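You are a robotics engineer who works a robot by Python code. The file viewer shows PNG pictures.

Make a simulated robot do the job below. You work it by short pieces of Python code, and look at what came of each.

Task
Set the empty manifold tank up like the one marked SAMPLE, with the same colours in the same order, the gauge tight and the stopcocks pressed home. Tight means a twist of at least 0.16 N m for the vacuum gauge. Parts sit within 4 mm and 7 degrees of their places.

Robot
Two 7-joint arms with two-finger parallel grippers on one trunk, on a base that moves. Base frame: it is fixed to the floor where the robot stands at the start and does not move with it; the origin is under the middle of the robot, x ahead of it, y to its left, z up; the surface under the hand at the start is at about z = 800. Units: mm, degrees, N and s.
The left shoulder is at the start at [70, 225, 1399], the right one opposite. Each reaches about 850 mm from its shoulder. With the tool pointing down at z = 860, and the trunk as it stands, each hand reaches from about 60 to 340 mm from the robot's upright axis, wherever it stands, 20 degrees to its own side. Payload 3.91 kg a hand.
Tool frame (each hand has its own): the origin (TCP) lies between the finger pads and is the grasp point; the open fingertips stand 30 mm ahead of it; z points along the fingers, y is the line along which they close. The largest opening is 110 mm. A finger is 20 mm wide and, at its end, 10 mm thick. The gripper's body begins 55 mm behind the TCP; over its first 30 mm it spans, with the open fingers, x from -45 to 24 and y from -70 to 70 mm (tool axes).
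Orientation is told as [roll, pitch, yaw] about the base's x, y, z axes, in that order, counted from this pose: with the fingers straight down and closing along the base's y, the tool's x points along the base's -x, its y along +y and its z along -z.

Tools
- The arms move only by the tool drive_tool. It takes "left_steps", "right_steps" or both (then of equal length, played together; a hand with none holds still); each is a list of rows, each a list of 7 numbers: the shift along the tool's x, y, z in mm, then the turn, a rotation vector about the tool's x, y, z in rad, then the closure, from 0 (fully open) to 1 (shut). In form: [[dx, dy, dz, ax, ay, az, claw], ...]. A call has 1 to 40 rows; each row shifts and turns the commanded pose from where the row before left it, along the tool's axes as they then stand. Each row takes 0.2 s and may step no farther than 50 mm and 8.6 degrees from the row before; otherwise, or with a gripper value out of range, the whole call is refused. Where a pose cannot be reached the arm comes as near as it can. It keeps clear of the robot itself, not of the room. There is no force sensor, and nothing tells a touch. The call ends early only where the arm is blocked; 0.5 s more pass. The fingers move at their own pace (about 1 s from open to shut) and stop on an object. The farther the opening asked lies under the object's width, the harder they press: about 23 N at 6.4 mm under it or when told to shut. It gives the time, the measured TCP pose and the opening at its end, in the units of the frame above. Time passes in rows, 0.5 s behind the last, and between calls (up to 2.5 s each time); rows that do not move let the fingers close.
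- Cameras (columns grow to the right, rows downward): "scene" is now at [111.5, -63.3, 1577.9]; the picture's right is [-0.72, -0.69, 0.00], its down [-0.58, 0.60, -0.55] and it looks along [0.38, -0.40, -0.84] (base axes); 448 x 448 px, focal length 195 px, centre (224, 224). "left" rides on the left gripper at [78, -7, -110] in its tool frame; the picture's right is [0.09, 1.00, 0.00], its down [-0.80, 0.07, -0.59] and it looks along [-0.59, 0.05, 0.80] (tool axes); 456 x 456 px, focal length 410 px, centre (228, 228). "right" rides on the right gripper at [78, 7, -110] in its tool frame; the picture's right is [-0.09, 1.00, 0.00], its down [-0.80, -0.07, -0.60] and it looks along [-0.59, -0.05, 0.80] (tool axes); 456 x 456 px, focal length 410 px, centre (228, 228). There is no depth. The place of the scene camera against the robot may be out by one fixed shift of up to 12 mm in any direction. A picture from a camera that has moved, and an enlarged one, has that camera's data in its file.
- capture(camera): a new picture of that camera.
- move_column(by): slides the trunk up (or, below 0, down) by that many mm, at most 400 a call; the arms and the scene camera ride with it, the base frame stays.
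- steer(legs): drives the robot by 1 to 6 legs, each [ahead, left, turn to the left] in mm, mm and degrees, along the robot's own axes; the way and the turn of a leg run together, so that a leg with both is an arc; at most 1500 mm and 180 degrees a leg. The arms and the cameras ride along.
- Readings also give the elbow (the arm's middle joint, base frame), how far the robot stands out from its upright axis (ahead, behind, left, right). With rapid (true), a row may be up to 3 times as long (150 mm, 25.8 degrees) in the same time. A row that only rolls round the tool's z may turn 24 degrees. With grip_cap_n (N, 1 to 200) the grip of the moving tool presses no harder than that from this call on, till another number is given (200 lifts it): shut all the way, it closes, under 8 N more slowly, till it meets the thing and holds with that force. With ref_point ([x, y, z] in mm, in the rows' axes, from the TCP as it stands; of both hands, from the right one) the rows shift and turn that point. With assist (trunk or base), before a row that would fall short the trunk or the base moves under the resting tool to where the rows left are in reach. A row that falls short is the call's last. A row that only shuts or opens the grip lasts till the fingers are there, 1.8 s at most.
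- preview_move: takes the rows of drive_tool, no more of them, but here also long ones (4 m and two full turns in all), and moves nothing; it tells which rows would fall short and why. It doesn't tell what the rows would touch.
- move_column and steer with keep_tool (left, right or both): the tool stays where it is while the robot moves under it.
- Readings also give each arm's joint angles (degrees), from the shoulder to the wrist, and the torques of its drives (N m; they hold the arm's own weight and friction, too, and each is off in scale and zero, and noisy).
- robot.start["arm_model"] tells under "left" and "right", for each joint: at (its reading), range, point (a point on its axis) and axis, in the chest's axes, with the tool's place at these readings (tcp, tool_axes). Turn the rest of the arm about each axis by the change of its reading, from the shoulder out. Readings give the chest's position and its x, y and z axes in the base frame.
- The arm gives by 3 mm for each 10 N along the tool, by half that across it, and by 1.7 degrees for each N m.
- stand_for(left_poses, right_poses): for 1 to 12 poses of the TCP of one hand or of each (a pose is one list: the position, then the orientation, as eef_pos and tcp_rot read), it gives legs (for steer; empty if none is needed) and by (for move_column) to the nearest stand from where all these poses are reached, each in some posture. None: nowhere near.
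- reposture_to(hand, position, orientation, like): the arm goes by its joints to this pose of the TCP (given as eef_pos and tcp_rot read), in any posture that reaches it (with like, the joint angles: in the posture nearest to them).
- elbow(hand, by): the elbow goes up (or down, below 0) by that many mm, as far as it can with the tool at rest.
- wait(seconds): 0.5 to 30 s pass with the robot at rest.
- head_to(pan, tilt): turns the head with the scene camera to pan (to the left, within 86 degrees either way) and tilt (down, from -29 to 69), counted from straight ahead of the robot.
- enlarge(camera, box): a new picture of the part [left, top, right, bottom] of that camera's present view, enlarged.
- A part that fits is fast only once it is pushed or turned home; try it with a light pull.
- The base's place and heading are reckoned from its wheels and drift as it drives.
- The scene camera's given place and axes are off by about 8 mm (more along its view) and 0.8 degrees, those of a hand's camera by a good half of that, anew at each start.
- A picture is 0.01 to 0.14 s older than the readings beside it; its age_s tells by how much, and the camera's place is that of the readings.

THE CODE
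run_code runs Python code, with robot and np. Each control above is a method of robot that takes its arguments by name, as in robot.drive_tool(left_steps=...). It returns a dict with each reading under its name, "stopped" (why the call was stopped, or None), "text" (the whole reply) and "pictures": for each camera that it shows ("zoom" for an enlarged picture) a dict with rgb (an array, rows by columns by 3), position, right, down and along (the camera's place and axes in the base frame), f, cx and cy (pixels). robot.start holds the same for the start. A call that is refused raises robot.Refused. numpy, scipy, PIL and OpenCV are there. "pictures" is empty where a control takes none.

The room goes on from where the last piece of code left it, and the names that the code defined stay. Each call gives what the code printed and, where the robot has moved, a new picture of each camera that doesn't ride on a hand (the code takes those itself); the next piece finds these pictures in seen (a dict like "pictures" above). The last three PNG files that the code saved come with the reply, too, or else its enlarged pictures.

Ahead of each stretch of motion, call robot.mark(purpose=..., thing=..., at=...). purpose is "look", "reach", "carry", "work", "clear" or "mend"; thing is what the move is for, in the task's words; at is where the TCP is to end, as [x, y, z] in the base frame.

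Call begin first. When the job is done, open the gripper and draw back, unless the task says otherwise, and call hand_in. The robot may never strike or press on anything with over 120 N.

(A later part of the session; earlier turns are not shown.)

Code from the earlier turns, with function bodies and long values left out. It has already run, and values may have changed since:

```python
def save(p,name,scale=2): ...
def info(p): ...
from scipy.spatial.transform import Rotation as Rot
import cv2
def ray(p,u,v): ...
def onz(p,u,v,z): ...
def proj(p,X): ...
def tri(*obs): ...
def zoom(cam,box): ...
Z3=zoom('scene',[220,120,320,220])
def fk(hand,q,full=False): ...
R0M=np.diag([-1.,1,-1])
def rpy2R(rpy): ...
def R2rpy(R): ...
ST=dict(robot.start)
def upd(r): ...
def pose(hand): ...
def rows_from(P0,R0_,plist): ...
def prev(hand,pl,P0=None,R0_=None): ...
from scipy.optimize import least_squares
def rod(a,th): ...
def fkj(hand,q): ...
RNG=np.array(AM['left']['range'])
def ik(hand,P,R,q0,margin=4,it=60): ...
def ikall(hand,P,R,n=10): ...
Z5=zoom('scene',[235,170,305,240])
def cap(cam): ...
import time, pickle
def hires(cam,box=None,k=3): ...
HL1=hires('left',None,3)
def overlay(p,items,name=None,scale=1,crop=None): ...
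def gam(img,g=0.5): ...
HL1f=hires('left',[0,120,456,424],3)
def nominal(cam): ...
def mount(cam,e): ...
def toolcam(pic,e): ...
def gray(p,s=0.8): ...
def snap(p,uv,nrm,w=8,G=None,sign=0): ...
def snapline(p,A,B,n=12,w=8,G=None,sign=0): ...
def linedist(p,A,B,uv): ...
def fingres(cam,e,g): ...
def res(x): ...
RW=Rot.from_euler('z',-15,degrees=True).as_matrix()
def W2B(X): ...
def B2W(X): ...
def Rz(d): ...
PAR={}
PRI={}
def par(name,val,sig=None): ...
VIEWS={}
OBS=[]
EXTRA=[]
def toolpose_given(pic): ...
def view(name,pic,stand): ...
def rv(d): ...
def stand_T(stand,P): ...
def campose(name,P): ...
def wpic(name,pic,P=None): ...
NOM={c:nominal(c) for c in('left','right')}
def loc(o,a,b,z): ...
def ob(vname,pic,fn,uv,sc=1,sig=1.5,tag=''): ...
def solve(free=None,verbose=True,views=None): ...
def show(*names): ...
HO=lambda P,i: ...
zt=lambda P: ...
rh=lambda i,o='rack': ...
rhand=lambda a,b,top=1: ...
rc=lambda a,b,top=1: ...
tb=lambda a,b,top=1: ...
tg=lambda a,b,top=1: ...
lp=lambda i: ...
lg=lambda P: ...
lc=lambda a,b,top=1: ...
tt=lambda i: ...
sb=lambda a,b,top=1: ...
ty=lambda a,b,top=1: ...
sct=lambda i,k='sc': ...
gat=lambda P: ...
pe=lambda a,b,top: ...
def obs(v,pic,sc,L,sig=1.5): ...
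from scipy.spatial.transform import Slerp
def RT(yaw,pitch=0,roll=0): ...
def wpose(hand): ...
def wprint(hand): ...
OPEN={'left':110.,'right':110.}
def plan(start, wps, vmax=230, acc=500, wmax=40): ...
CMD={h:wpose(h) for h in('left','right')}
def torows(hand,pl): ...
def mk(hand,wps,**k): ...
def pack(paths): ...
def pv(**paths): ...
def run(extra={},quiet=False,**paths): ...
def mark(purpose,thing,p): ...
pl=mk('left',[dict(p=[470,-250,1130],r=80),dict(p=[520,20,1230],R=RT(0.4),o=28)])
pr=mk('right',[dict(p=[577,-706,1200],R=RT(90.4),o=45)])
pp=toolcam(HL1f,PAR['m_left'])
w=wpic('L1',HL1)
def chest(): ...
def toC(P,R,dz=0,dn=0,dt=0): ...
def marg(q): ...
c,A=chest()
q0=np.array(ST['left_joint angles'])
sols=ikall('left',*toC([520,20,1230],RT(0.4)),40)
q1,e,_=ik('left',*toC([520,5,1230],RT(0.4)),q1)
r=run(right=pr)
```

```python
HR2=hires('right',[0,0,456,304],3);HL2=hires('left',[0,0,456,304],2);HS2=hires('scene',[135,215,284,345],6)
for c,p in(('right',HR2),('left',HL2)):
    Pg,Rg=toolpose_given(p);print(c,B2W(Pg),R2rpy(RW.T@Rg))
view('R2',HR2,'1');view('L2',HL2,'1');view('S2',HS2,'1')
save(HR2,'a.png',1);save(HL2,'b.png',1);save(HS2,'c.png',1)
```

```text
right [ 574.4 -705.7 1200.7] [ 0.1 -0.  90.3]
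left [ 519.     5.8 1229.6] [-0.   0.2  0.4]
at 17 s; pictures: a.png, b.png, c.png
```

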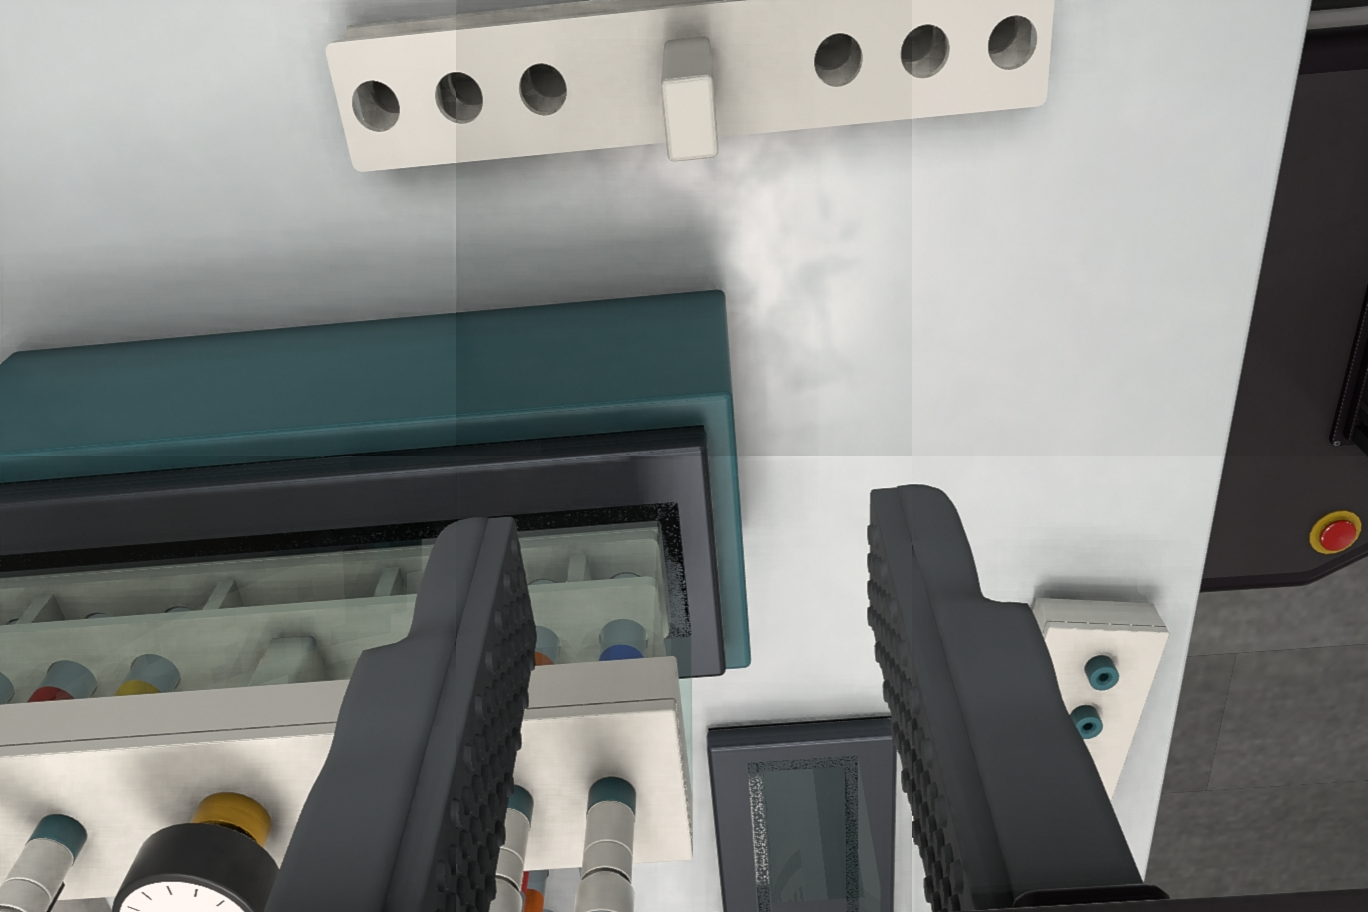

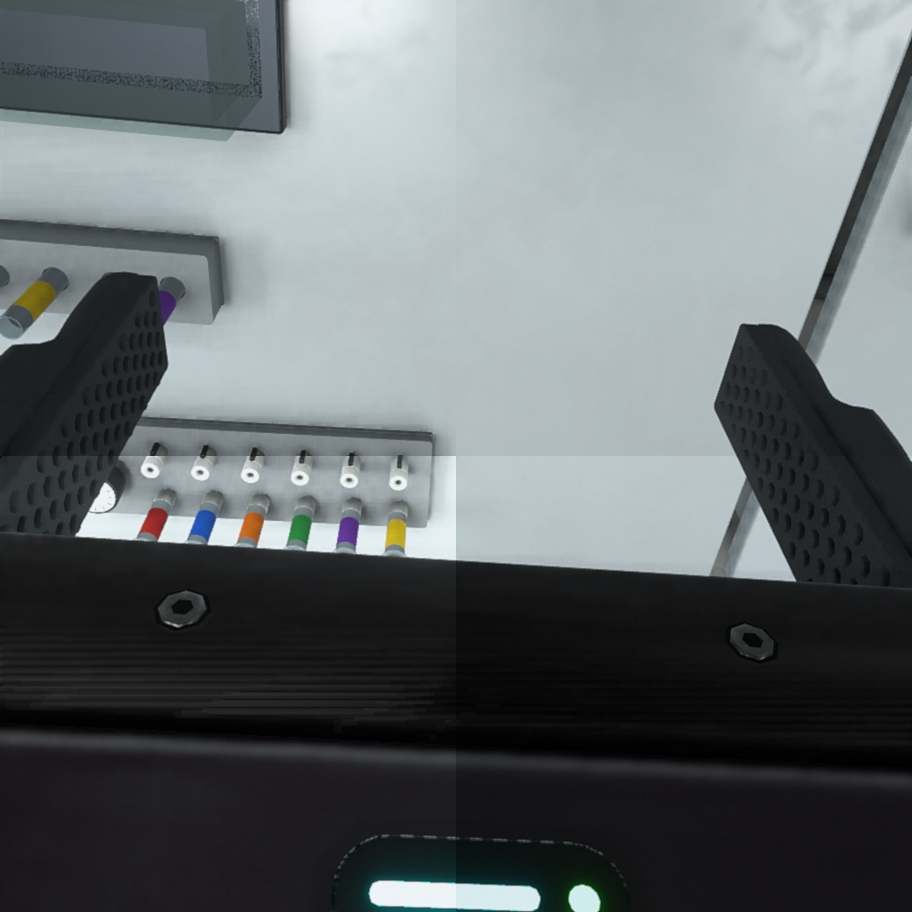

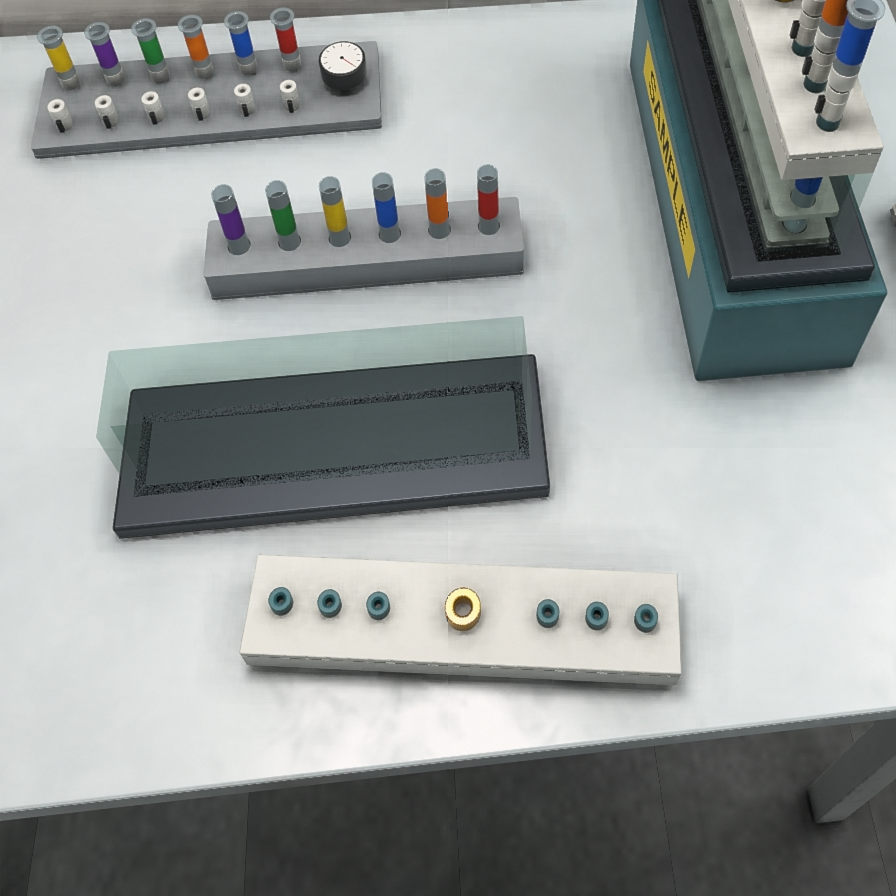

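```python
OBS[:]=[o for o in OBS if o[5]!='(141, 403)']
par('samp',[720,-556,90]);par('sampd',[123,215,240,290,300,330]) # base top, lid bottom, lid top, cartridge top, gauge top
sl=lambda a,b,k:(lambda P:loc(P['samp'],a*P['lidd'][0],b*P['lidd'][1],zt(P)+P['sampd'][k]))
sbs=lambda a,b:(lambda P:loc(P['samp'],a*P['tankd'][0],b*P['tankd'][1],zt(P)+P['sampd'][0]))
sca=lambda i:(lambda P:loc(P['samp'],0,HO(P,i),zt(P)+P['sampd'][3]))
sga=lambda P:loc(P['samp'],0,0,zt(P)+P['sampd'][4])
par('lidb',5,5)
lcb=lambda a,b:(lambda P:loc(P['lid'],a*P['lidd'][0],b*P['lidd'][1],zt(P)+P['lidb'][0]))
OBS[:]=[o for o in OBS if o[5] not in('(674, 683)','(179, 355)')]
PRI['sampd']=(PAR['sampd'].copy(),np.full(6,100.));PRI['pedd']=(PAR['pedd'].copy(),np.array([100,100,100.]))
obs('R2',HR2,1,[(rh(i),uv) for i,uv in enumerate([(1012,42),(925,51),(838,60),(543,89),(459,97),(376,106)])]+[(rhand(1,-1),(662,79)),(rhand(-1,-1),(712,75)),(rhand(-1,1),(718,157)),(rhand(1,1),(668,161)),(rc(1,-1),(326,44)),(rc(1,1),(354,172)),(rc(-1,1),(1047,104)),(pe(0,1,0),(723,289)),(pe(0,1,1),(731,396)),(pe(0,0,1),(751,667)),(pe(1,1,0),(15,352)),(lp(0),(1102,676)),(lp(1),(1087,725)),(lc(1,-1),(1046,623)),(lc(-1,-1),(1169,627)),(lcb(1,-1),(1035,598)),(lcb(-1,-1),(1152,602)),(tb(1,-1),(707,750)),(tb(1,-1,0),(709,729)),(tg(1,-1,0),(747,761)),(tg(-1,-1,0),(857,756)),(sl(-1,1,2),(676,701)),(sl(1,1,2),(692,858)),(sl(-1,1,1),(675,656)),(sbs(-1,1),(705,447)),(sbs(1,1),(726,674))])
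obs('L2',HL2,1,[(tb(1,1),(284,133)),(tg(1,1,0),(262,97)),(tg(1,1),(228,141)),(sb(-1,1,0),(219,237)),(sb(-1,1),(208,257)),(sb(1,1),(213,324)),(tt(2),(11,326)),(ty(0,0,0),(433,433)),(ty(0,0),(431,441)),(ty(1,0),(427,527))]+[(sct(i),uv) for i,uv in enumerate([(398,480),(349,478),(300,476),(250,474),(201,472),(151,469)])])
obs('S2',HS2,1,[(lp(i),uv) for i,uv in enumerate([(646,617),(597,614),(548,611),(378,604),(329,602),(280,600)])]+[(lg,(462,607)),(lc(1,1),(258,555)),(lc(1,-1),(679,574)),(lc(-1,-1),(681,673)),(lc(-1,1),(240,654)),(lcb(-1,-1),(677,684)),(lcb(-1,1),(246,666)),(tg(-1,1,0),(134,496)),(tg(-1,-1,0),(529,459)),(tg(1,-1,0),(522,381)),(tg(1,1),(109,351)),(tg(1,-1),(523,317)),(tg(-1,1),(96,436)),(tb(-1,1),(113,529)),(tb(-1,-1),(550,487)),(tb(1,-1),(535,354)),(tb(1,1),(131,389)),(sl(1,1,2),(788,156)),(sl(-1,1,2),(883,148)),(sl(1,1,1),(782,179)),(sl(-1,1,1),(868,173)),(sbs(1,1),(725,279)),(sbs(-1,1),(875,267)),(pe(0,0,0),(696,381)),(pe(0,1,0),(853,366)),(pe(0,1,1),(887,291)),(gat,(342,58))]+[(tt(i),uv) for i,uv in enumerate([(222,191),(276,187),(329,183),(383,179),(435,175),(487,171)])])
obs('S1',Z5,1,[(sca(i),uv) for i,uv in enumerate([(174,36),(185,65),(197,95),(245,214),(261,253),(276,294)])]+[(sga,(202,227))])
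obs('S0',Z3,1,[(sca(5),(238,63)),(sca(4),(217,46))])
t0=time.time();solve();print(time.time()-t0);show(*[k for k in PAR])
```

```text
rms 0.61 outliers [('S2', '(868, 173)', [3.4, -0.6]), ('S2', '(725, 279)', [3.4, 0.2])]
24.71799325942993
st_0 [-0.36, -1.13, 0.08] +- [1.32, 1.47, 0.12]
st_1 [0.0, 0.0, -0.0] +- [0.0, 0.0, 0.0]
m_scene [-3.26, 5.4, -14.8, -0.41, 0.9, -0.13, -2.79, 6.29, 0.47] +- [3.42, 3.54, 4.39, 0.13, 0.13, 0.11, 3.43, 3.49, 4.28]
m_left [-1.69, 0.56, -1.13, -0.22, 0.29, -0.11] +- [0.43, 0.13, 0.62, 0.04, 0.11, 0.05]
m_right [6.72, -0.74, -1.04, 0.18, -0.02, -0.03] +- [0.49, 0.13, 0.6, 0.04, 0.1, 0.05]
fg [9.51, 54.8, 23.39, 24.2, 24.22, -63.52] +- [0.08, 0.24, 0.3, 0.42, 0.26, 0.45]
v_S0 [-0.04, 0.16, 0.47, -0.0, -0.06, 0.03] +- [1.11, 1.12, 1.05, 0.1, 0.11, 0.12]
v_L0 [0.38, 0.05, 0.14, -0.0, -0.04, 0.02] +- [0.9, 0.89, 0.97, 0.14, 0.14, 0.15]
v_R0 [-0.37, -0.23, 0.57, -0.11, 0.02, 0.03] +- [0.87, 0.87, 0.74, 0.11, 0.11, 0.12]
v_S1 [0.19, 0.29, -0.17, -0.05, 0.06, -0.03] +- [1.0, 1.05, 0.92, 0.1, 0.1, 0.1]
v_L1 [-0.61, -0.99, 0.35, -0.04, 0.05, -0.06] +- [0.71, 0.78, 0.71, 0.13, 0.13, 0.11]
v_R1 [0.26, 0.72, -0.97, 0.05, 0.1, 0.01] +- [0.78, 0.8, 0.86, 0.11, 0.12, 0.1]
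zt [797.3] +- [1.28]
rack [575.0, -705.54, 0.48] +- [0.8, 0.76, 0.1]
rackd [52.05, 30.07, 39.18, 125.58, 21.14, 7.54, 11.77, 107.41] +- [0.21, 0.15, 0.65, 0.35, 0.18, 0.17, 0.15, 0.78]
tank [541.42, -236.13, 0.32] +- [0.83, 0.86, 0.11]
tankd [48.85, 144.35, 15.92, 28.52, 132.9, 110.99] +- [0.22, 0.36, 0.65, 0.2, 0.34, 0.87]
lid [414.8, -318.46, -7.7] +- [0.77, 0.8, 0.11]
lidd [28.91, 133.21, 28.99, 39.38, 42.36] +- [0.19, 0.36, 0.86, 0.77, 1.42]
stand [692.58, -258.9, 0.31] +- [1.12, 0.89, 0.18]
standd [38.04, 103.79, 24.82, 119.59, 32.47] +- [0.16, 0.84, 0.49, 0.42, 1.03]
tray [814.41, 18.68, 1.68] +- [1.57, 1.42, 0.17]
trayd [289.01, 11.46, 89.68] +- [0.98, 1.04, 1.28]
sc [23.18, -23.7, 38.13, 36.33] +- [1.58, 0.71, 0.21, 1.71]
ca [68.08, -24.02, 38.11, 76.88] +- [2.08, 0.86, 0.24, 2.02]
ga [44.25, -260.57, 44.29] +- [3.77, 1.09, 4.02]
ped [567.09, -497.07, 0.43] +- [0.78, 0.77, 0.15]
pedd [118.19, 107.71, 308.1] +- [0.5, 0.71, 1.13]
v_R2 [0.15, -0.03, -0.26, -0.01, -0.08, -0.04] +- [0.74, 0.84, 0.71, 0.11, 0.1, 0.09]
v_L2 [0.28, 0.21, 0.16, 0.01, -0.03, 0.14] +- [0.85, 0.91, 0.9, 0.12, 0.12, 0.13]
v_S2 [-0.3, -0.14, -0.26, -0.01, 0.04, -0.04] +- [1.03, 1.07, 0.96, 0.1, 0.11, 0.1]
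samp [721.95, -554.67, 90.38] +- [0.87, 0.87, 0.18]
sampd [125.14, 220.52, 244.37, 347.18, 289.09, 330.0] +- [1.03, 1.11, 1.06, 1.02, 1.48, 100.0]
lidb [5.47] +- [1.04]
at 17 s; pictures: none, as the robot has not moved
```

```python
lib2=r'''
def toolpose(name,P=None):
    P=P or PAR;v=VIEWS[name];e=P['v_'+name];g=P['g_'+v['cam']]
    R=rv(e[3:])@v['R']@rv(g[3:]);p=v['P']+e[:3]+v['R']@NOM[v['cam']][0]-R@(NOM[v['cam']][0]+g[:3])+np.cross(np.radians(e[3:]),R@NOM[v['cam']][0])
    return p,R
def campose(name,P):
    v=VIEWS[name];e=P['v_'+name]
    if v['cam']=='scene':
        m=P['m_scene'];C=rv(e[3:])@v['C']@rv(m[3:6]);p=v['p']+e[:3]+v['C']@m[:3]+m[6:9]
    else:
        m=P['m_'+v['cam']];p0,C0=NOM[v['cam']];p,R=toolpose(name,P);p=p+R@(p0+m[:3]);C=R@rv(m[3:])@C0
    R,t=stand_T(v['stand'],P);return RW.T@(R@p+t),RW.T@R@C
def readres(P):
    o=[]
    for n,v in VIEWS.items():
        if v['cam']!='scene' and not v.get('stale'):
            p,R=toolpose(n,P);o+=[(p-v['Pr'])/0.9,np.degrees(cv2.Rodrigues(R@v['Rr'].T)[0].ravel())/0.15]
    return np.concatenate(o)
_view0=view
def view(name,pic,stand):
    _view0(name,pic,stand)
    if pic['cam']!='scene': PRI['v_'+name]=(np.zeros(6),np.array([.5]*3+[.08]*3))
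def wtool(name):
    p,R=toolpose(name);Rs,t=stand_T(VIEWS[name]['stand'],PAR);return RW.T@(Rs@p+t),RW.T@Rs@R
def sync(hand,name):
    p,R=wtool(name);print('sync',hand,p,R2rpy(R).round(2).tolist(),'was off',p-CMD[hand][0],np.degrees(Rot.from_matrix(R@CMD[hand][1].T).as_rotvec()).round(2).tolist());CMD[hand]=(p,R)
'''
exec(lib2)
par('g_left',np.zeros(6),[2]*3+[.3]*3);par('g_right',np.zeros(6),[2]*3+[.3]*3);EXTRA.append(readres)
for n,v in VIEWS.items():
    if v['cam']!='scene': PRI['v_'+n]=(np.zeros(6),np.array([.5]*3+[.08]*3))
mark('reach','tube rack',[575,-705.5,1000])
r=upd(robot.move_column(by=-200));print(r['stopped']);wprint('left');wprint('right')
for h in CMD: CMD[h]=(CMD[h][0]-[0,0,200],CMD[h][1])
```

```text
None
left [ 519.3    6.3 1031. ] [0.  0.3 0.4] open 110.0 q [-29.2, 132.4, 25.1, 107.9, -66.7, 30.6, 134.9] elbow [ 249.2  109.6 1374.9] chest [  67.3 -332.  1200.5]
right [ 574.5 -704.3 1000.6] [ 0.1  0.1 90.3] open 45.2 q [-41.0, 136.4, 25.8, 92.4, -62.8, 31.9, 36.7] elbow [ 290.6 -757.9 1358.2] chest [  67.3 -332.  1200.5]
at 20 s; pictures: scene
```

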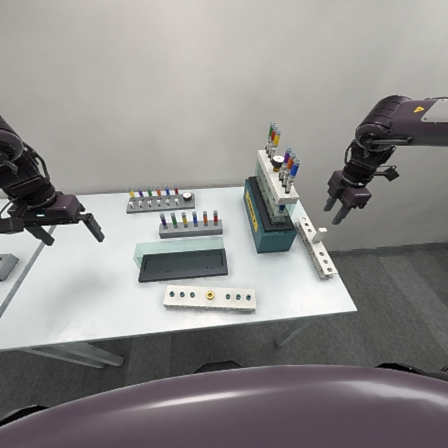

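```python
HR3=hires('right',[0,0,456,304],3);HL3=hires('left',[0,0,228,304],2);HS3=hires('scene',[112,112,336,336],4)
view('R3',HR3,'1');view('L3',HL3,'1');view('S3',HS3,'1')
def circ(c,r,n=40): 
    a=np.linspace(0,2*np.pi,n);return np.array(c)+np.c_[r*np.cos(a),r*np.sin(a),0*a]
def rect(f,*k): return np.array([f(a,b,*k)(PAR) for a,b in[(-1,-1),(-1,1),(1,1),(1,-1),(-1,-1)]])
def model():
    it=[(circ(rh(i)(PAR),7.6),(255,0,0)) for i in range(6)]+[(rect(rhand),(255,0,0)),(rect(rc),(255,0,0)),(rect(tg),(0,0,255)),(rect(tg,0),(0,0,255)),(rect(tb),(0,255,0)),(rect(lc),(255,0,0))]
    it+=[(circ(tt(i)(PAR),6.5),(255,0,0)) for i in range(6)]+[(circ(lp(i)(PAR),6.5),(255,0,0)) for i in range(6)]
    return it
def front(p,it): return [x for x in it if ((x[0]-p['position'])@p['along']).min()>20]
def ov(vn,pic,name,it=None,**k):
    w=wpic(vn,pic);return overlay(w,front(w,it or model()),name,**k)
ov('R3',HR3,'a.png');ov('L3',HL3,'b.png');save(HS3,'c.png',1)
```

```text
at 20 s; pictures: a.png, b.png, c.png
```

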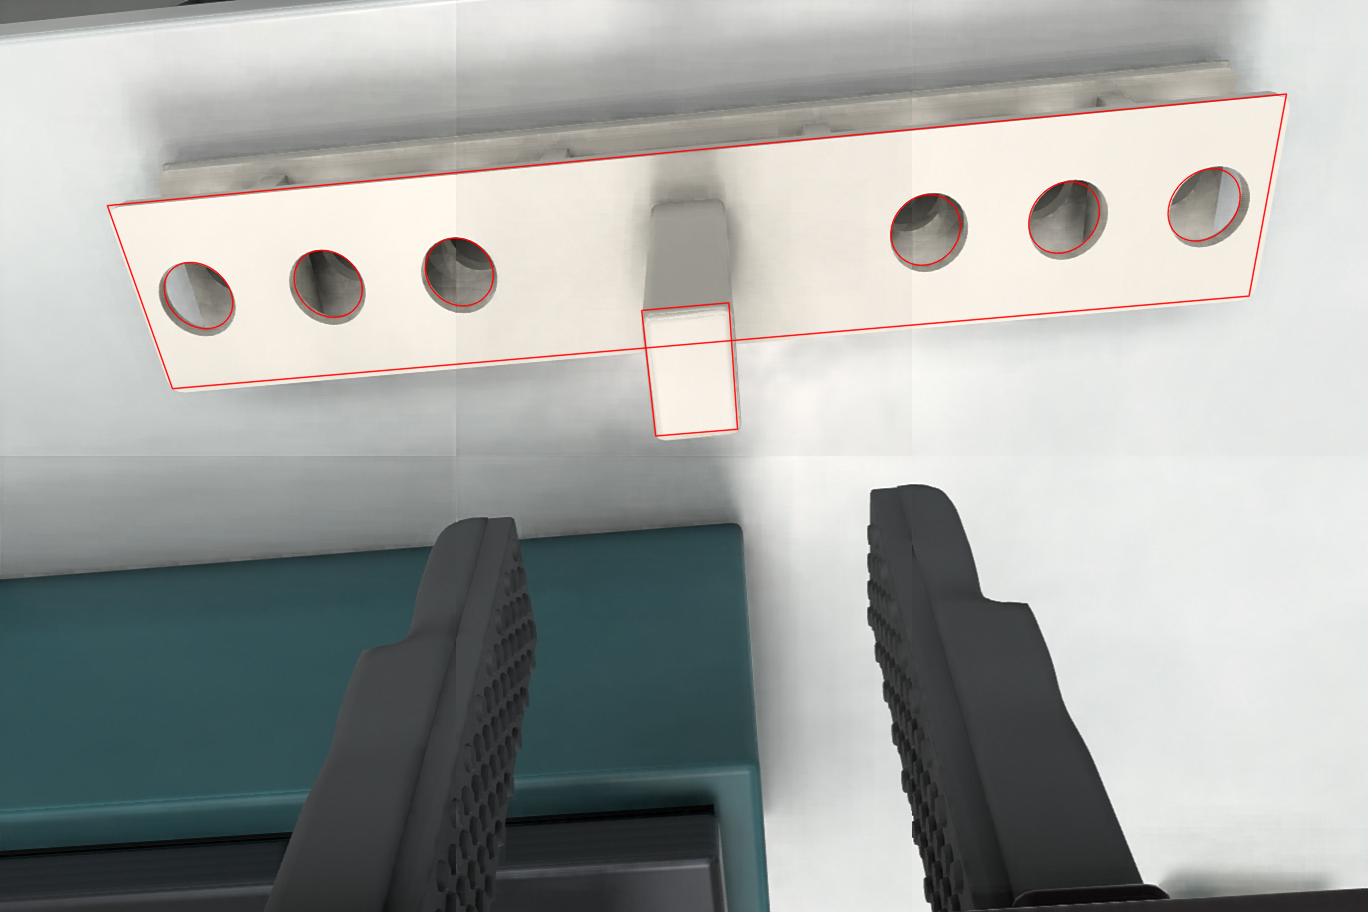

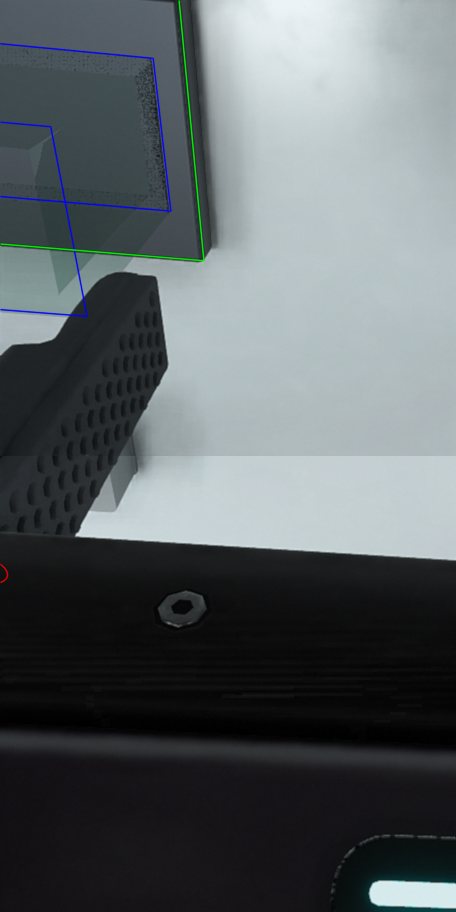

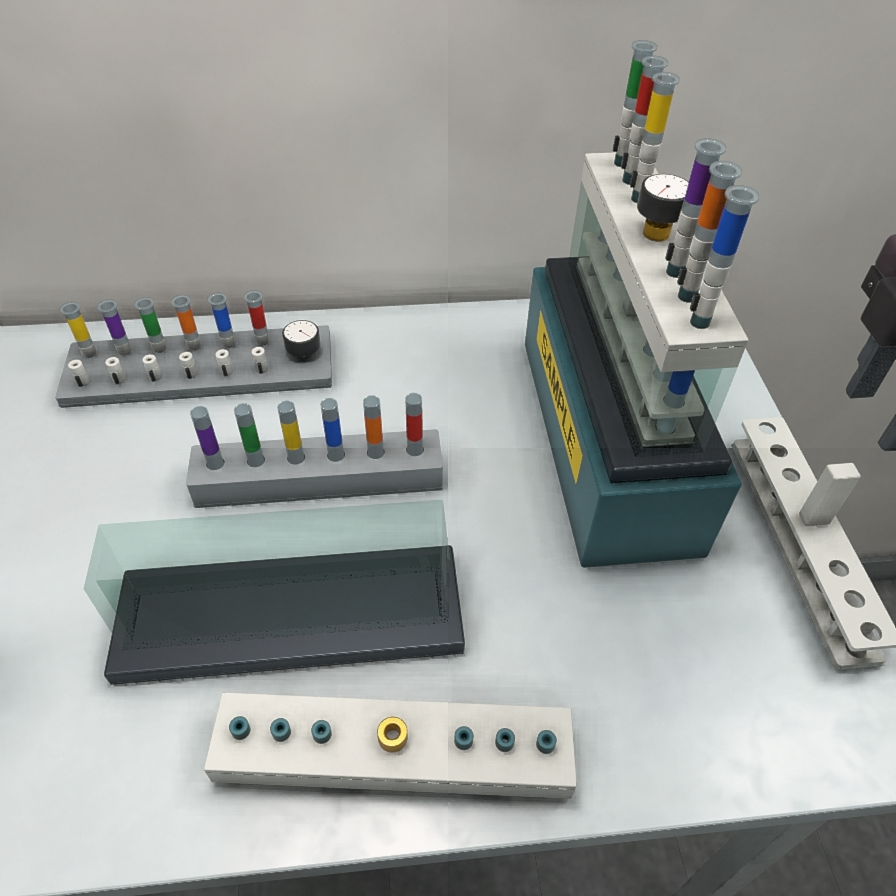

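```python
def fitcirc(w,c,r,win=7,sign=0,G=None,arc=None,n=48,fixr=False,iters=2):
    G=G or gray(w);c=np.array(c,float)
    for it in range(iters):
        a=np.linspace(0,2*np.pi,n,endpoint=False) if arc is None else np.radians(np.linspace(*arc,n))
        d=np.c_[np.cos(a),np.sin(a),0*a];uv=proj(w,c+r*d);tn=proj(w,c+r*d+0.01*np.c_[-d[:,1],d[:,0],0*a])-uv
        nr=np.c_[tn[:,1],-tn[:,0]];nr/=np.linalg.norm(nr,axis=1)[:,None];nr*=np.sign(((proj(w,c+(r+.1)*d)-uv)*nr).sum(1))[:,None]
        H,Wd=w['rgb'].shape[:2];ok=(uv[:,0]>3)&(uv[:,0]<Wd-3)&(uv[:,1]>3)&(uv[:,1]<H-3)
        e,st=snap(w,uv[ok],nr[ok],win if it==0 else max(2.5,win/2.5),G,sign)
        X=np.array([onz(w,*q,c[2]) for q in e])[st>0.25*np.median(st)]
        s=least_squares(lambda x:np.linalg.norm(X[:,:2]-x[:2],axis=1)-(r if fixr else x[2]),[c[0],c[1],r],loss='cauchy',f_scale=0.12)
        c[:2]=s.x[:2];r=r if fixr else s.x[2]
    return c,r,float(np.median(np.abs(s.fun)))
def obcirc(vn,pic,fns,r,sig=0.8,**k):
    w=wpic(vn,pic);G=gray(w);out=[]
    for fn in fns:
        c0=fn(PAR);c,rr,q=fitcirc(w,c0,r,G=G,**k);out.append((np.round(c-c0,1)[:2].tolist(),round(rr,2),round(q,2)))
        if q<0.25: ob(vn,pic,fn,proj(w,c)[0],1,sig,'circ')
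    print(vn,out)
obcirc('R3',HR3,[rh(i) for i in range(6)],8.3,sign=1,win=8)
obs('R3',HR3,1,[(rc(1,-1),(107,207)),(rc(-1,-1),(1291,95)),(rc(-1,1),(1254,299)),(rc(1,1),(173,393)),(rhand(1,-1),(642,314)),(rhand(-1,-1),(732,307)),(rhand(-1,1),(741,434)),(rhand(1,1),(655,441)),(pe(0,1,0),(741,522)),(pe(0,1,1),(759,765))],2)
obs('L3',HL3,1,[(tb(1,1),(203,262)),(tg(1,1,0),(170,212)),(tg(-1,1,0),(153,59))])
obs('S3',HS3,1,[(lp(i),uv) for i,uv in enumerate([(546,740),(505,738),(464,735),(321,729),(280,728),(239,726)])]+[(lg,(393,731)),(lc(1,1),(222,693)),(lc(1,-1),(572,709)),(lc(-1,-1),(577,786)),(lc(-1,1),(205,770)),(tg(1,1),(99,525)),(tg(1,-1),(445,501)),(tg(-1,1),(84,587)),(tb(-1,1),(105,675)),(tb(-1,-1),(465,646)),(tb(1,-1),(452,546)),(tb(1,1),(125,570)),(gat,(301,332)),(rh(0),(870,631)),(rh(1),(854,598)),(rh(2),(838,568)),(rh(3),(791,474)),(rh(4),(779,451)),(rh(5),(766,428)),(pe(0,0,0),(584,567)),(ty(0,0,0),(59,407)),(ty(0,1,0),(330,388))]+[(tt(i),uv) for i,uv in enumerate([(199,411),(243,409),(287,406),(329,403),(372,401),(414,398)])]+[(sct(i,'ca'),uv) for i,uv in enumerate([(70,308),(108,306),(145,303),(181,301),(218,298),(254,296)])]+[(sct(i),uv) for i,uv in enumerate([(75,365),(112,362),(149,360),(186,357),(222,355),(258,352)])])
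t0=time.time();solve();print(time.time()-t0);show(*[k for k in PAR])
sync('right','R3');sync('left','L3')
```

```text
R3 [([-1.2, 0.6], np.float64(8.52), 0.01), ([-1.0, 0.6], np.float64(8.5), 0.01), ([-0.7, 0.6], np.float64(8.49), 0.02), ([0.2, 0.8], np.float64(8.49), 0.02), ([0.4, 0.8], np.float64(8.49), 0.01), ([0.6, 0.8], np.float64(8.5), 0.02)]
rms 0.59 outliers [('S2', '(868, 173)', [3.3, -0.6]), ('S2', '(725, 279)', [3.2, 0.2])]
26.210988998413086
st_0 [-0.46, -2.15, 0.05] +- [0.91, 1.02, 0.1]
st_1 [0.0, 0.0, -0.0] +- [0.0, 0.0, 0.0]
m_scene [-4.31, 5.24, -13.82, -0.41, 0.97, -0.17, -2.73, 5.42, -0.03] +- [3.25, 3.41, 4.21, 0.12, 0.11, 0.09, 3.24, 3.27, 4.22]
m_left [-1.34, 0.47, -1.73, -0.23, 0.28, -0.13] +- [0.39, 0.13, 0.56, 0.04, 0.09, 0.05]
m_right [7.25, -0.66, -1.59, 0.18, -0.08, -0.01] +- [0.45, 0.13, 0.54, 0.04, 0.09, 0.05]
fg [9.55, 55.05, 23.18, 24.09, 24.44, -63.69] +- [0.07, 0.22, 0.27, 0.41, 0.24, 0.43]
v_S0 [0.13, 0.1, 0.35, 0.02, -0.1, 0.05] +- [1.1, 1.1, 1.02, 0.1, 0.1, 0.11]
v_L0 [0.29, 0.46, 0.34, 0.01, -0.02, -0.0] +- [0.46, 0.5, 0.49, 0.07, 0.07, 0.07]
v_R0 [-0.02, -0.32, 0.58, -0.05, 0.0, 0.04] +- [0.44, 0.46, 0.47, 0.07, 0.07, 0.07]
v_S1 [0.12, -0.17, -0.37, -0.02, 0.04, -0.01] +- [0.9, 0.97, 0.86, 0.09, 0.09, 0.08]
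v_L1 [-0.3, -0.6, -0.09, -0.01, 0.02, -0.06] +- [0.4, 0.45, 0.42, 0.07, 0.07, 0.07]
v_R1 [0.22, 0.9, -0.23, 0.08, 0.0, 0.05] +- [0.42, 0.55, 0.42, 0.07, 0.06, 0.06]
zt [798.76] +- [0.89]
rack [574.97, -705.18, 0.52] +- [0.42, 0.43, 0.08]
rackd [51.92, 29.96, 39.4, 125.01, 21.13, 7.62, 11.73, 107.41] +- [0.12, 0.09, 0.53, 0.24, 0.14, 0.12, 0.12, 0.63]
tank [541.58, -237.42, 0.3] +- [0.53, 0.54, 0.08]
tankd [48.73, 143.83, 15.42, 28.38, 132.49, 110.13] +- [0.19, 0.25, 0.6, 0.18, 0.23, 0.76]
lid [415.38, -319.45, -7.73] +- [0.49, 0.52, 0.09]
lidd [28.77, 132.78, 28.84, 39.23, 42.27] +- [0.17, 0.26, 0.78, 0.68, 1.29]
stand [692.01, -260.15, 0.3] +- [0.81, 0.57, 0.17]
standd [37.89, 103.36, 24.78, 119.1, 32.22] +- [0.14, 0.77, 0.48, 0.36, 1.0]
tray [813.34, 16.49, 1.63] +- [1.16, 0.95, 0.15]
trayd [287.87, 11.57, 89.5] +- [0.79, 1.0, 1.26]
sc [22.69, -23.7, 37.96, 37.01] +- [1.35, 0.67, 0.18, 1.39]
ca [67.78, -23.92, 37.98, 76.93] +- [1.79, 0.81, 0.2, 1.66]
ga [45.1, -259.75, 43.2] +- [3.46, 0.9, 3.56]
ped [566.94, -497.54, 0.42] +- [0.47, 0.52, 0.13]
pedd [117.74, 107.68, 306.92] +- [0.44, 0.58, 0.89]
v_R2 [0.28, 0.13, 0.1, 0.01, -0.03, -0.03] +- [0.39, 0.38, 0.4, 0.06, 0.06, 0.06]
v_L2 [0.27, 0.0, -0.12, 0.02, -0.02, 0.05] +- [0.42, 0.41, 0.44, 0.06, 0.06, 0.07]
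v_S2 [-0.09, -0.25, -0.56, 0.0, 0.04, -0.05] +- [0.99, 1.05, 0.93, 0.1, 0.1, 0.09]
samp [721.45, -554.66, 90.4] +- [0.52, 0.64, 0.18]
sampd [124.56, 219.69, 243.48, 346.13, 288.24, 330.0] +- [0.97, 0.96, 0.9, 0.79, 1.37, 100.0]
lidb [5.25] +- [0.99]
g_left [1.18, 1.09, 0.42, 0.04, 0.08, 0.04] +- [0.5, 0.56, 0.49, 0.08, 0.08, 0.07]
g_right [1.55, 0.09, -1.26, 0.03, 0.13, -0.03] +- [0.5, 0.49, 0.49, 0.06, 0.08, 0.07]
v_R3 [0.15, -0.16, -0.5, -0.0, 0.0, -0.05] +- [0.38, 0.37, 0.42, 0.07, 0.06, 0.06]
v_L3 [-0.32, 0.1, -0.09, -0.01, 0.03, 0.01] +- [0.41, 0.42, 0.44, 0.07, 0.07, 0.07]
v_S3 [-0.31, 0.6, 0.59, -0.07, 0.04, -0.04] +- [0.91, 1.0, 0.92, 0.1, 0.1, 0.09]
sync right [ 574.7 -704.9 1000.8] [0.05, 0.11, 90.32] was off [-2.3  1.1  0.8] [-0.11, 0.05, -0.08]
sync left [ 519.8    5.3 1031.2] [-0.02, 0.28, 0.34] was off [-0.2  0.3  1.2] [-0.02, 0.28, -0.06]
at 20 s; pictures: none, as the robot has not moved
```

```python
g=np.r_[PAR['rack'][:2],902];Rg=RT(PAR['rack'][2]+90)
mark('reach','tube rack',g)
p=mk('right',[dict(p=g+[0,0,40],R=Rg,o=32,r=10),dict(p=g,o=26,v=120)]);p+=[(g,Rg,0)]
r=run(right=p)
HR4=hires('right',[0,0,456,304],3);view('R4',HR4,'1');ov('R4',HR4,'a.png')
```

```text
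right [ 575.  -705.9  902.1] [ 0.   0.1 90.4] open 15.8 q [-54.3, 135.6, 25.9, 90.9, -52.1, 23.8, 40.1] elbow [ 322.6 -757.2 1311.3] chest [  67.5 -332.  1200.5]
   off from aim [ 0.  -0.8  0.1] [-0.1, -0.0, -0.12] t 22.8
at 23 s; pictures: scene, a.png
```

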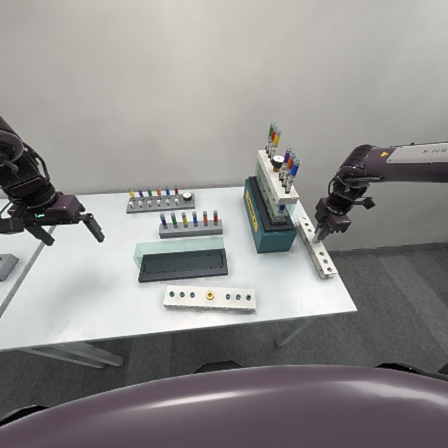

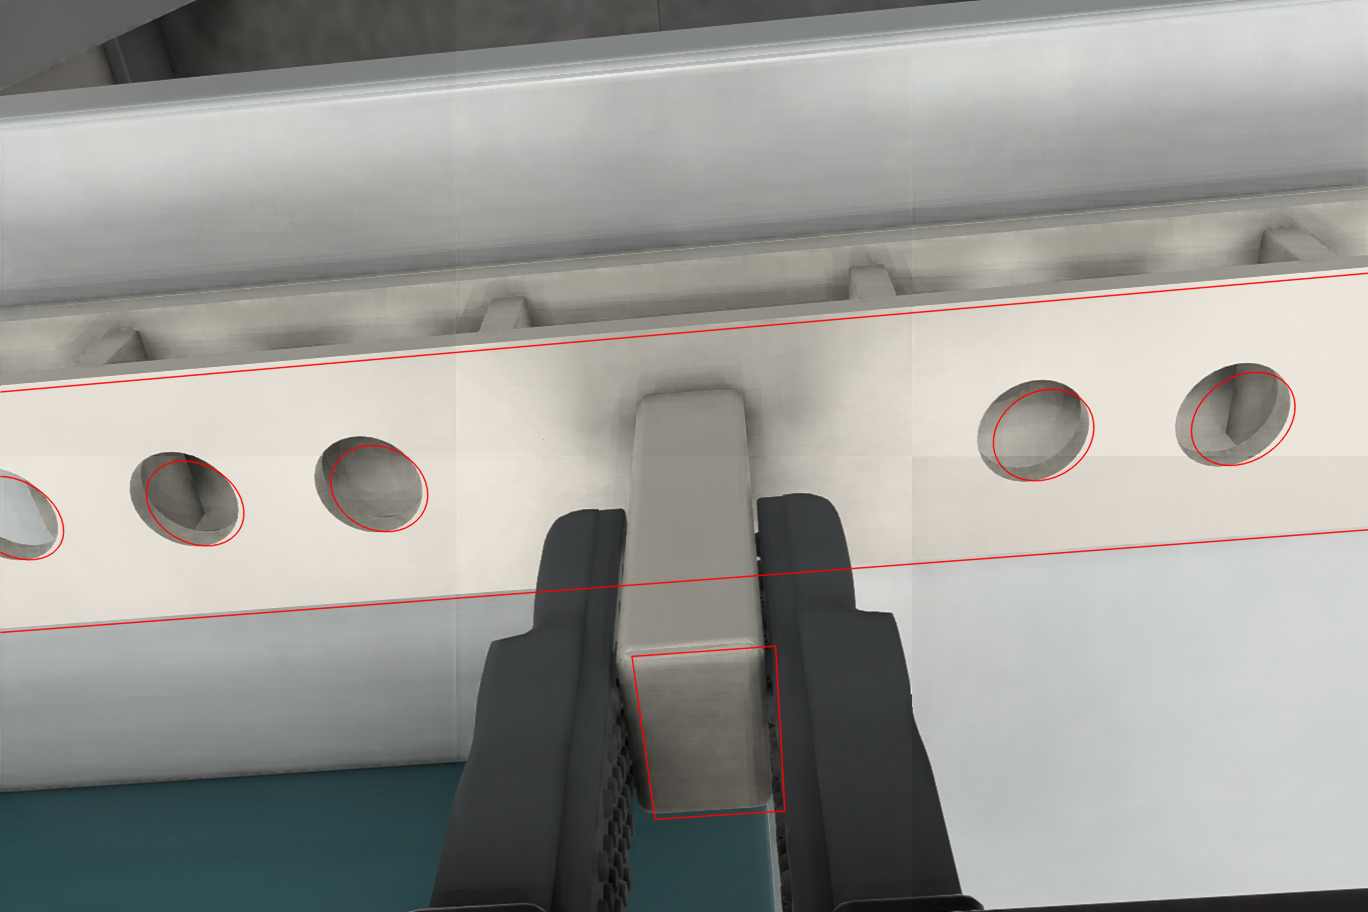

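```python
def pnp_circles(pic,T0,pts,r,win=14,sign=1,sig=(3,3,3,1,1,1)):
    # T0=(p,R) object in tool frame; pts: circle centres in the object frame (z up); returns refined pose in tool frame
    tc=toolcam(pic,PAR['m_'+pic['cam']]);G=gray(pic)
    def objcam(p,R):
        d=dict(tc);d['position']=R.T@(tc['position']-p)
        for k in('right','down','along'): d[k]=R.T@tc[k]
        return d
    p,R=T0;oc=objcam(p,R);uv=[];ok=[]
    for c in pts:
        q=proj(oc,c)[0];H,Wd=pic['rgb'].shape[:2]
        if not(15<q[0]<Wd-15 and 15<q[1]<H-15): continue
        cc,rr,qq=fitcirc(oc,c,r,win,sign,G,iters=3)
        if qq<0.1: uv.append(proj(oc,cc)[0]);ok.append(c)
        else: print('bad',c,qq)
    uv=np.array(uv);ok=np.array(ok)
    s=least_squares(lambda x:np.r_[(proj(objcam(p+x[:3],rv(x[3:])@R),ok)-uv).ravel()/0.5,x/np.array(sig)],np.zeros(6))
    print('pnp',len(ok),np.round(s.x,2).tolist(),np.abs(s.fun[:-6]).max().round(2))
    return p+s.x[:3],rv(s.x[3:])@R
Pt,Rt=wtool('R4');print(Pt,R2rpy(Rt))
holes=[np.array([a,0,39.4]) for a in(-112,-82,-52,52,82,112)]
Ro=RT(90).T;rk=pnp_circles(HR4,(np.array([0,0,103.]),Ro),holes,8.5,sig=(3,.3,3,.5,.3,.5))
print(rk[0],rk[1].round(3).tolist())
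def boxpts(lo,hi,st=12):
    g=np.meshgrid(*[np.linspace(a,b,max(2,int((b-a)/st)+1)) for a,b in zip(lo,hi)]);return np.stack([x.ravel() for x in g],1)
def handpts(o): return np.vstack([boxpts([-10,o/2,2],[10,o/2+10,30],8),boxpts([-10,-o/2-10,2],[10,-o/2,30],8),boxpts([-10,o/2,-55],[10,o/2+16,2],8),boxpts([-10,-o/2-16,-55],[10,-o/2,2],8),boxpts([-45,-70,-85],[24,70,-55]),boxpts([-55,-55,-240],[55,55,-85],20),boxpts([50,-30,-140],[110,30,-90],15)])
OBST={'ped':([567,-616,790],[875,-497,907]),'samp':([577,-604,907],[866,-505,925]),'samp2':([588,-584,925],[855,-525,1043]),'samp3':([598,-570,1043],[845,-540,1147]),'tank':([513,-370,790],[570,-105,910]),'lid':([370,-455,790],[462,-185,842]),'tubes':([683,-363,790],[701,-157,904]),'tray':([812,-273,790],[905,18,878])}
def clearance(path,held=None,skip=()):
    best={}
    for P,R,o in path:
        X=handpts(o);X=np.vstack([X,held]) if held is not None else X;X=X@R.T+P
        for k,(lo,hi) in OBST.items():
            if k in skip: continue
            d=np.linalg.norm(np.maximum(0,np.maximum(np.array(lo)-X,X-np.array(hi))),axis=1).min();best[k]=min(best.get(k,1e9),d)
    print({k:round(float(v)) for k,v in best.items()})
rackpts=boxpts([-21,-125,63],[21,125,103],10)
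T=PAR['tank'];hov=np.array([T[0],T[1],1024])
pc=mk('right',[dict(p=CMD['right'][0]+[0,0,50],r=35,v=120),dict(p=[480,-680,1000],R=RT(45),r=70),dict(p=[475,-500,1035],R=RT(3),r=90),dict(p=hov,R=RT(T[2]))],vmax=210)
clearance(pc,rackpts);pv(right=pc)
```

```text
[ 576.4 -706.3  901.2] [-0.1  0.2 90.3]
pnp 4 [-0.72, -0.01, -0.05, -0.04, 0.0, -0.15] 0.12
[ -0.7  -0.  102.9] [[-0.003, -1.0, -0.0], [-1.0, 0.003, -0.001], [0.001, 0.0, -1.0]]
{'ped': 41, 'samp': 49, 'samp2': 61, 'samp3': 56, 'tank': 11, 'lid': 76, 'tubes': 121, 'tray': 253}
22 rows: right hand would fall short: row 16, 17, 18, 19, 20, 21, 22 (row 16: joint 2, 5 at its end (1 is at the shoulder); short by 9.0 mm and 0.0 degrees; another posture of the arm reaches the last pose; with assist the robot looks for a place from which the rows are in reach)
at 23 s; pictures: scene
```

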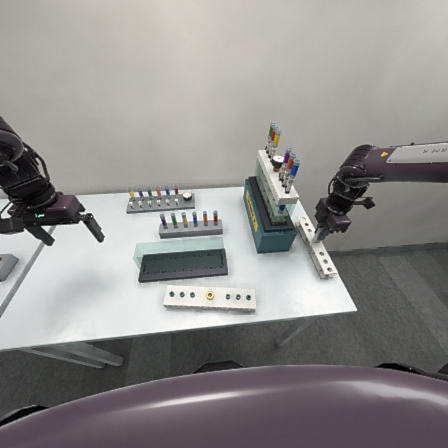

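```python
for n,v in VIEWS.items():
    if v['cam']!='scene': PRI['v_'+n]=(np.zeros(6),np.array([.9]*3+[.12]*3))
_view1=_view0
def view(name,pic,stand):
    _view0(name,pic,stand)
    if pic['cam']!='scene': PRI['v_'+name]=(np.zeros(6),np.array([.9]*3+[.12]*3))
def fam(hand,P,R,n=30,**k):
    s=ikall(hand,*toC(P,R,**k),n);s.sort(key=lambda a:a[0][0]);last=None
    for q,e,m in s:
        if last is None or np.abs(q-last).max()>12: print('   ',q,e,round(m));last=q
for dz in[0,60]:
    print('dz',dz);fam('right',hov,RT(0),40,dz=dz)
print('down');fam('right',hov-[0,0,108],RT(0),30)
def track(hand,path,q=None,show=True,**k):
    q=np.array(ST[hand+'_joint angles']) if q is None else q;out=[]
    for P,R,o in path:
        q,e,pts=ik(hand,*toC(P,R,**k),q,margin=0.5);out.append(q)
        if show: print(P,q,round(e,1))
    return out
_=track('right',pc)
```

```text
dz 0
    [ 113.6   -7.7 -105.7   70.5  -80.    28.3  167.5] [ 338.1 -162.4  114.8] 4
dz 60
    [ 103.7   -7.1 -103.7   69.9  -80.    17.9  166.9] [ 354.1 -165.5   66.9] 4
    [ 126.4  -15.7 -133.6   80.7  -39.5   42.2 -168. ] [ 303.2 -126.6  159.5] 4
down
    [  95.5   -7.2 -102.2   67.3  -80.    10.   164.7] [ 360.4 -164.8   26. ] 4
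    [ 120.2  -17.4 -136.    78.9  -38.4   37.6 -168. ] [ 317. -119.  131.] 4
[ 575.  -705.2  912.1] [-53.6 135.9  25.9  90.4 -52.7  25.   39.5] 0.1
[ 572.7 -704.6  934.5] [-50.1 135.5  25.6  91.7 -55.2  26.4  39. ] 0.0
[ 565.1 -702.6  950.5] [-46.9 134.4  25.7  94.1 -57.5  26.5  40.9] 0.4
[ 554.8 -699.8  961. ] [-44.6 132.4  26.5  96.7 -60.2  25.6  47.8] 0.4
[ 539.9 -695.9  969.7] [-41.8 129.7  27.2 100.4 -63.1  24.2  55.8] 0.0
[ 524.  -691.6  977.8] [-39.  127.   27.8 104.3 -65.9  22.8  64.1] 0.0
[ 509.9 -685.   985.4] [-36.6 124.8  28.6 107.8 -68.5  21.9  72.8] 0.0
[ 498.3 -675.3  992.5] [-35.  123.3  29.9 111.  -70.6  21.4  82.2] 0.0
[ 488.6 -660.9  999.6] [-34.2 122.8  31.8 114.2 -72.1  21.4  92.6] 0.0
[ 480.7 -636.6 1007.6] [-34.5 124.   35.1 117.4 -72.7  22.2 105.1] 0.0
[ 477.9 -606.1 1014.4] [-36.2 127.1  39.3 119.5 -71.9  23.5 118.7] 0.0
[ 477.2 -573.3 1020.6] [-38.5 131.1  43.9 120.6 -70.8  25.  132.5] 0.0
[ 477.9 -540.6 1025.6] [-40.8 135.6  48.3 120.6 -69.7  26.4 145.8] 0.0
[ 480.3 -507.9 1029.2] [-43.4 140.4  52.4 119.4 -68.7  27.5 158.4] 0.0
[ 485.3 -469.8 1031.5] [-45.9 146.5  56.1 116.8 -67.4  28.7 165.5] 0.3
[ 492.9 -430.4 1031.9] [-65.  146.5  78.8 111.3 -83.5  20.1 164.8] 6.1
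[ 502.5 -391.4 1030.4] [-65.5 146.5  82.2 111.8 -83.5  19.7 166.8] 36.1
[ 512.4 -352.4 1028.8] [-65.5 146.5  78.6 112.4 -71.6  17.9 170.4] 54.1
[ 522.3 -313.5 1027.2] [-65.5 146.5  77.5 112.4 -65.1  17.  171.5] 79.1
[ 532.1 -274.8 1025.6] [-65.5 146.5  76.2 112.3 -58.8  16.1 171.5] 105.1
[ 539.1 -247.2 1024.4] [-65.5 146.5  75.2 112.4 -54.4  15.2 171.5] 124.2
[ 541.6 -237.4 1024. ] [-65.5 146.5  74.9 112.4 -52.9  14.8 171.5] 131.1
at 23 s; pictures: none, as the robot has not moved
```

```python
from scipy.optimize import minimize
def bestq(hand,P,R,q0,j2max=147,free7=True):
    lo=RNG[:,0].copy();hi=RNG[:,1].copy();hi[1]=j2max
    if free7: lo[6]=-720;hi[6]=720
    def eq(x):
        T,A,pts,J=fkj(hand,x[:7]);return np.r_[P-T,Rot.from_matrix(R@A.T).as_rotvec()*200]
    def eqj(x): return np.c_[-fkj(hand,x[:7])[3],np.zeros(6)]
    I=np.eye(7);Aq=np.vstack([np.c_[I,-np.ones(7)],np.c_[-I,-np.ones(7)]]);bq=np.r_[-lo,hi]
    s=minimize(lambda x:-x[7],np.r_[q0,-20],jac=lambda x:np.r_[np.zeros(7),-1],constraints=[dict(type='eq',fun=eq,jac=eqj),dict(type='ineq',fun=lambda x:Aq@x+bq,jac=lambda x:Aq)],method='SLSQP',options=dict(maxiter=80,ftol=1e-2))
    ok=np.linalg.norm(eq(s.x))<1
    return s.x[:7],(s.x[7] if ok else -99)
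seedC=np.array([100,25,-110,80,-60,10,130.]);seedB=np.array([30,10,-20,70,0,-100,20.])
for dz in[-380,-330,-280,-230,-180,-130]:
    print('dz',dz)
    for x in[320,400,480,560,630,680]:
        line=[]
        for y in[-350,-225,-100,0,100,200]:
            q,m=bestq('right',np.array([x,y,dz]),RT(0),seedC);qb,mb=bestq('right',np.array([x,y,dz]),RT(0),seedB)
            line.append('%3d/%3d'%(m,mb if abs(qb[5])>80 else -99))
        print('  x',x,' '.join(line))
```

```text
dz -380
  x 320  17/  4  16/  6  21/  5  25/  3  15/  4  -1/  1
  x 400  20/  4  22/  4  24/  4  25/  4  15/  7  -4/ -2
  x 480  22/  6  23/  5  24/  6  24/  8  11/  4 -17/ -8
  x 560  22/ 11  23/  9  23/ 11  19/  9  -4/  0 -99/-99
  x 630  19/ 19  20/ 17  19/ 14  -8/  6 -99/-99 -99/-99
  x 680 -21/ 19 -13/ 23 -24/ 13 -99/-99 -99/-99 -99/-99
dz -330
  x 320   8/ -4  11/ -2  16/ -3  26/ -4  15/ -3   0/  2
  x 400  14/ -4  19/ -4  23/ -4  25/ -2  15/  0  -2/ -4
  x 480  18/ -1  20/ -2  23/ -1  24/  0  12/  3 -23/ -8
  x 560  19/  3  20/  2  22/  3  20/  7  -1/  0 -99/-99
  x 630  17/ 12  18/ 10  18/ 11   0/  6 -99/-99 -99/-99
  x 680 -16/ 22  -6/ 18 -16/ 13 -99/-99 -99/-99 -99/-99
dz -280
  x 320  -2/-14   7/-13  12/-13  23/-13  16/-11   0/ -4
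  x 400   9/-12  17/-13  23/-12  26/-10  16/ -6  -2/ -6
  x 480  14/ -8  18/-10  22/ -8  24/ -6  12/ -1 -12/ -9
  x 560  16/ -2  18/ -4  20/ -2  20/  0   0/ -1 -27/-15
  x 630  14/  5  16/  3  16/  5   4/  5 -28/ -5 -99/-99
  x 680 -14/ 15  -4/ 11 -12/ 13 -30/  3 -99/-99 -99/-99
dz -230
  x 320 -10/-24   4/-27  10/-29  21/-22  17/-20   0/-10
  x 400   5/-21  15/-22  22/-21  27/-18  17/-13  -1/ -6
  x 480  10/-15  16/-17  21/-16  24/-12  12/ -7 -11/-11
  x 560  12/ -9  16/-10  19/ -9  20/ -5   0/ -2 -19/-15
  x 630  11/  0  14/ -2  14/  0   4/  4 -38/ -5 -99/-99
  x 680 -17/  9  -6/  6 -12/  8 -35/  3 -99/-99 -99/-99
dz -180
  x 320 -18/-49   4/-36   9/-41  20/-30  19/-26   0/-18
  x 400   1/-30  13/-32  22/-29  27/-25  17/-19  -2/-11
  x 480   7/-22  14/-24  20/-22  23/-19  12/-12 -22/-14
  x 560   9/-14  14/-16  18/-14  19/-10   0/ -3 -23/-16
  x 630   6/ -5  11/ -7  12/ -5   0/  0 -29/ -5 -99/-99
  x 680 -22/  4 -12/  1 -15/  3 -35/  3 -99/-99 -99/-99
dz -130
  x 320 -25/-62   5/-99  10/-99  21/-39  20/-63   1/-173
  x 400   0/-36  11/-40  22/-38  27/-34  17/-26  -2/-16
  x 480   4/-29  12/-31  19/-29  23/-24  11/-17 -23/-16
  x 560   6/-19  11/-21  16/-20  17/-15 -13/ -7 -15/-17
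  x 630   0/-10   7/-12   7/-10  -5/ -4 -30/ -6 -99/-99
  x 680 -33/  0 -20/ -3 -18/  0 -32/  3 -99/-99 -99/-99
at 23 s; pictures: none, as the robot has not moved
```

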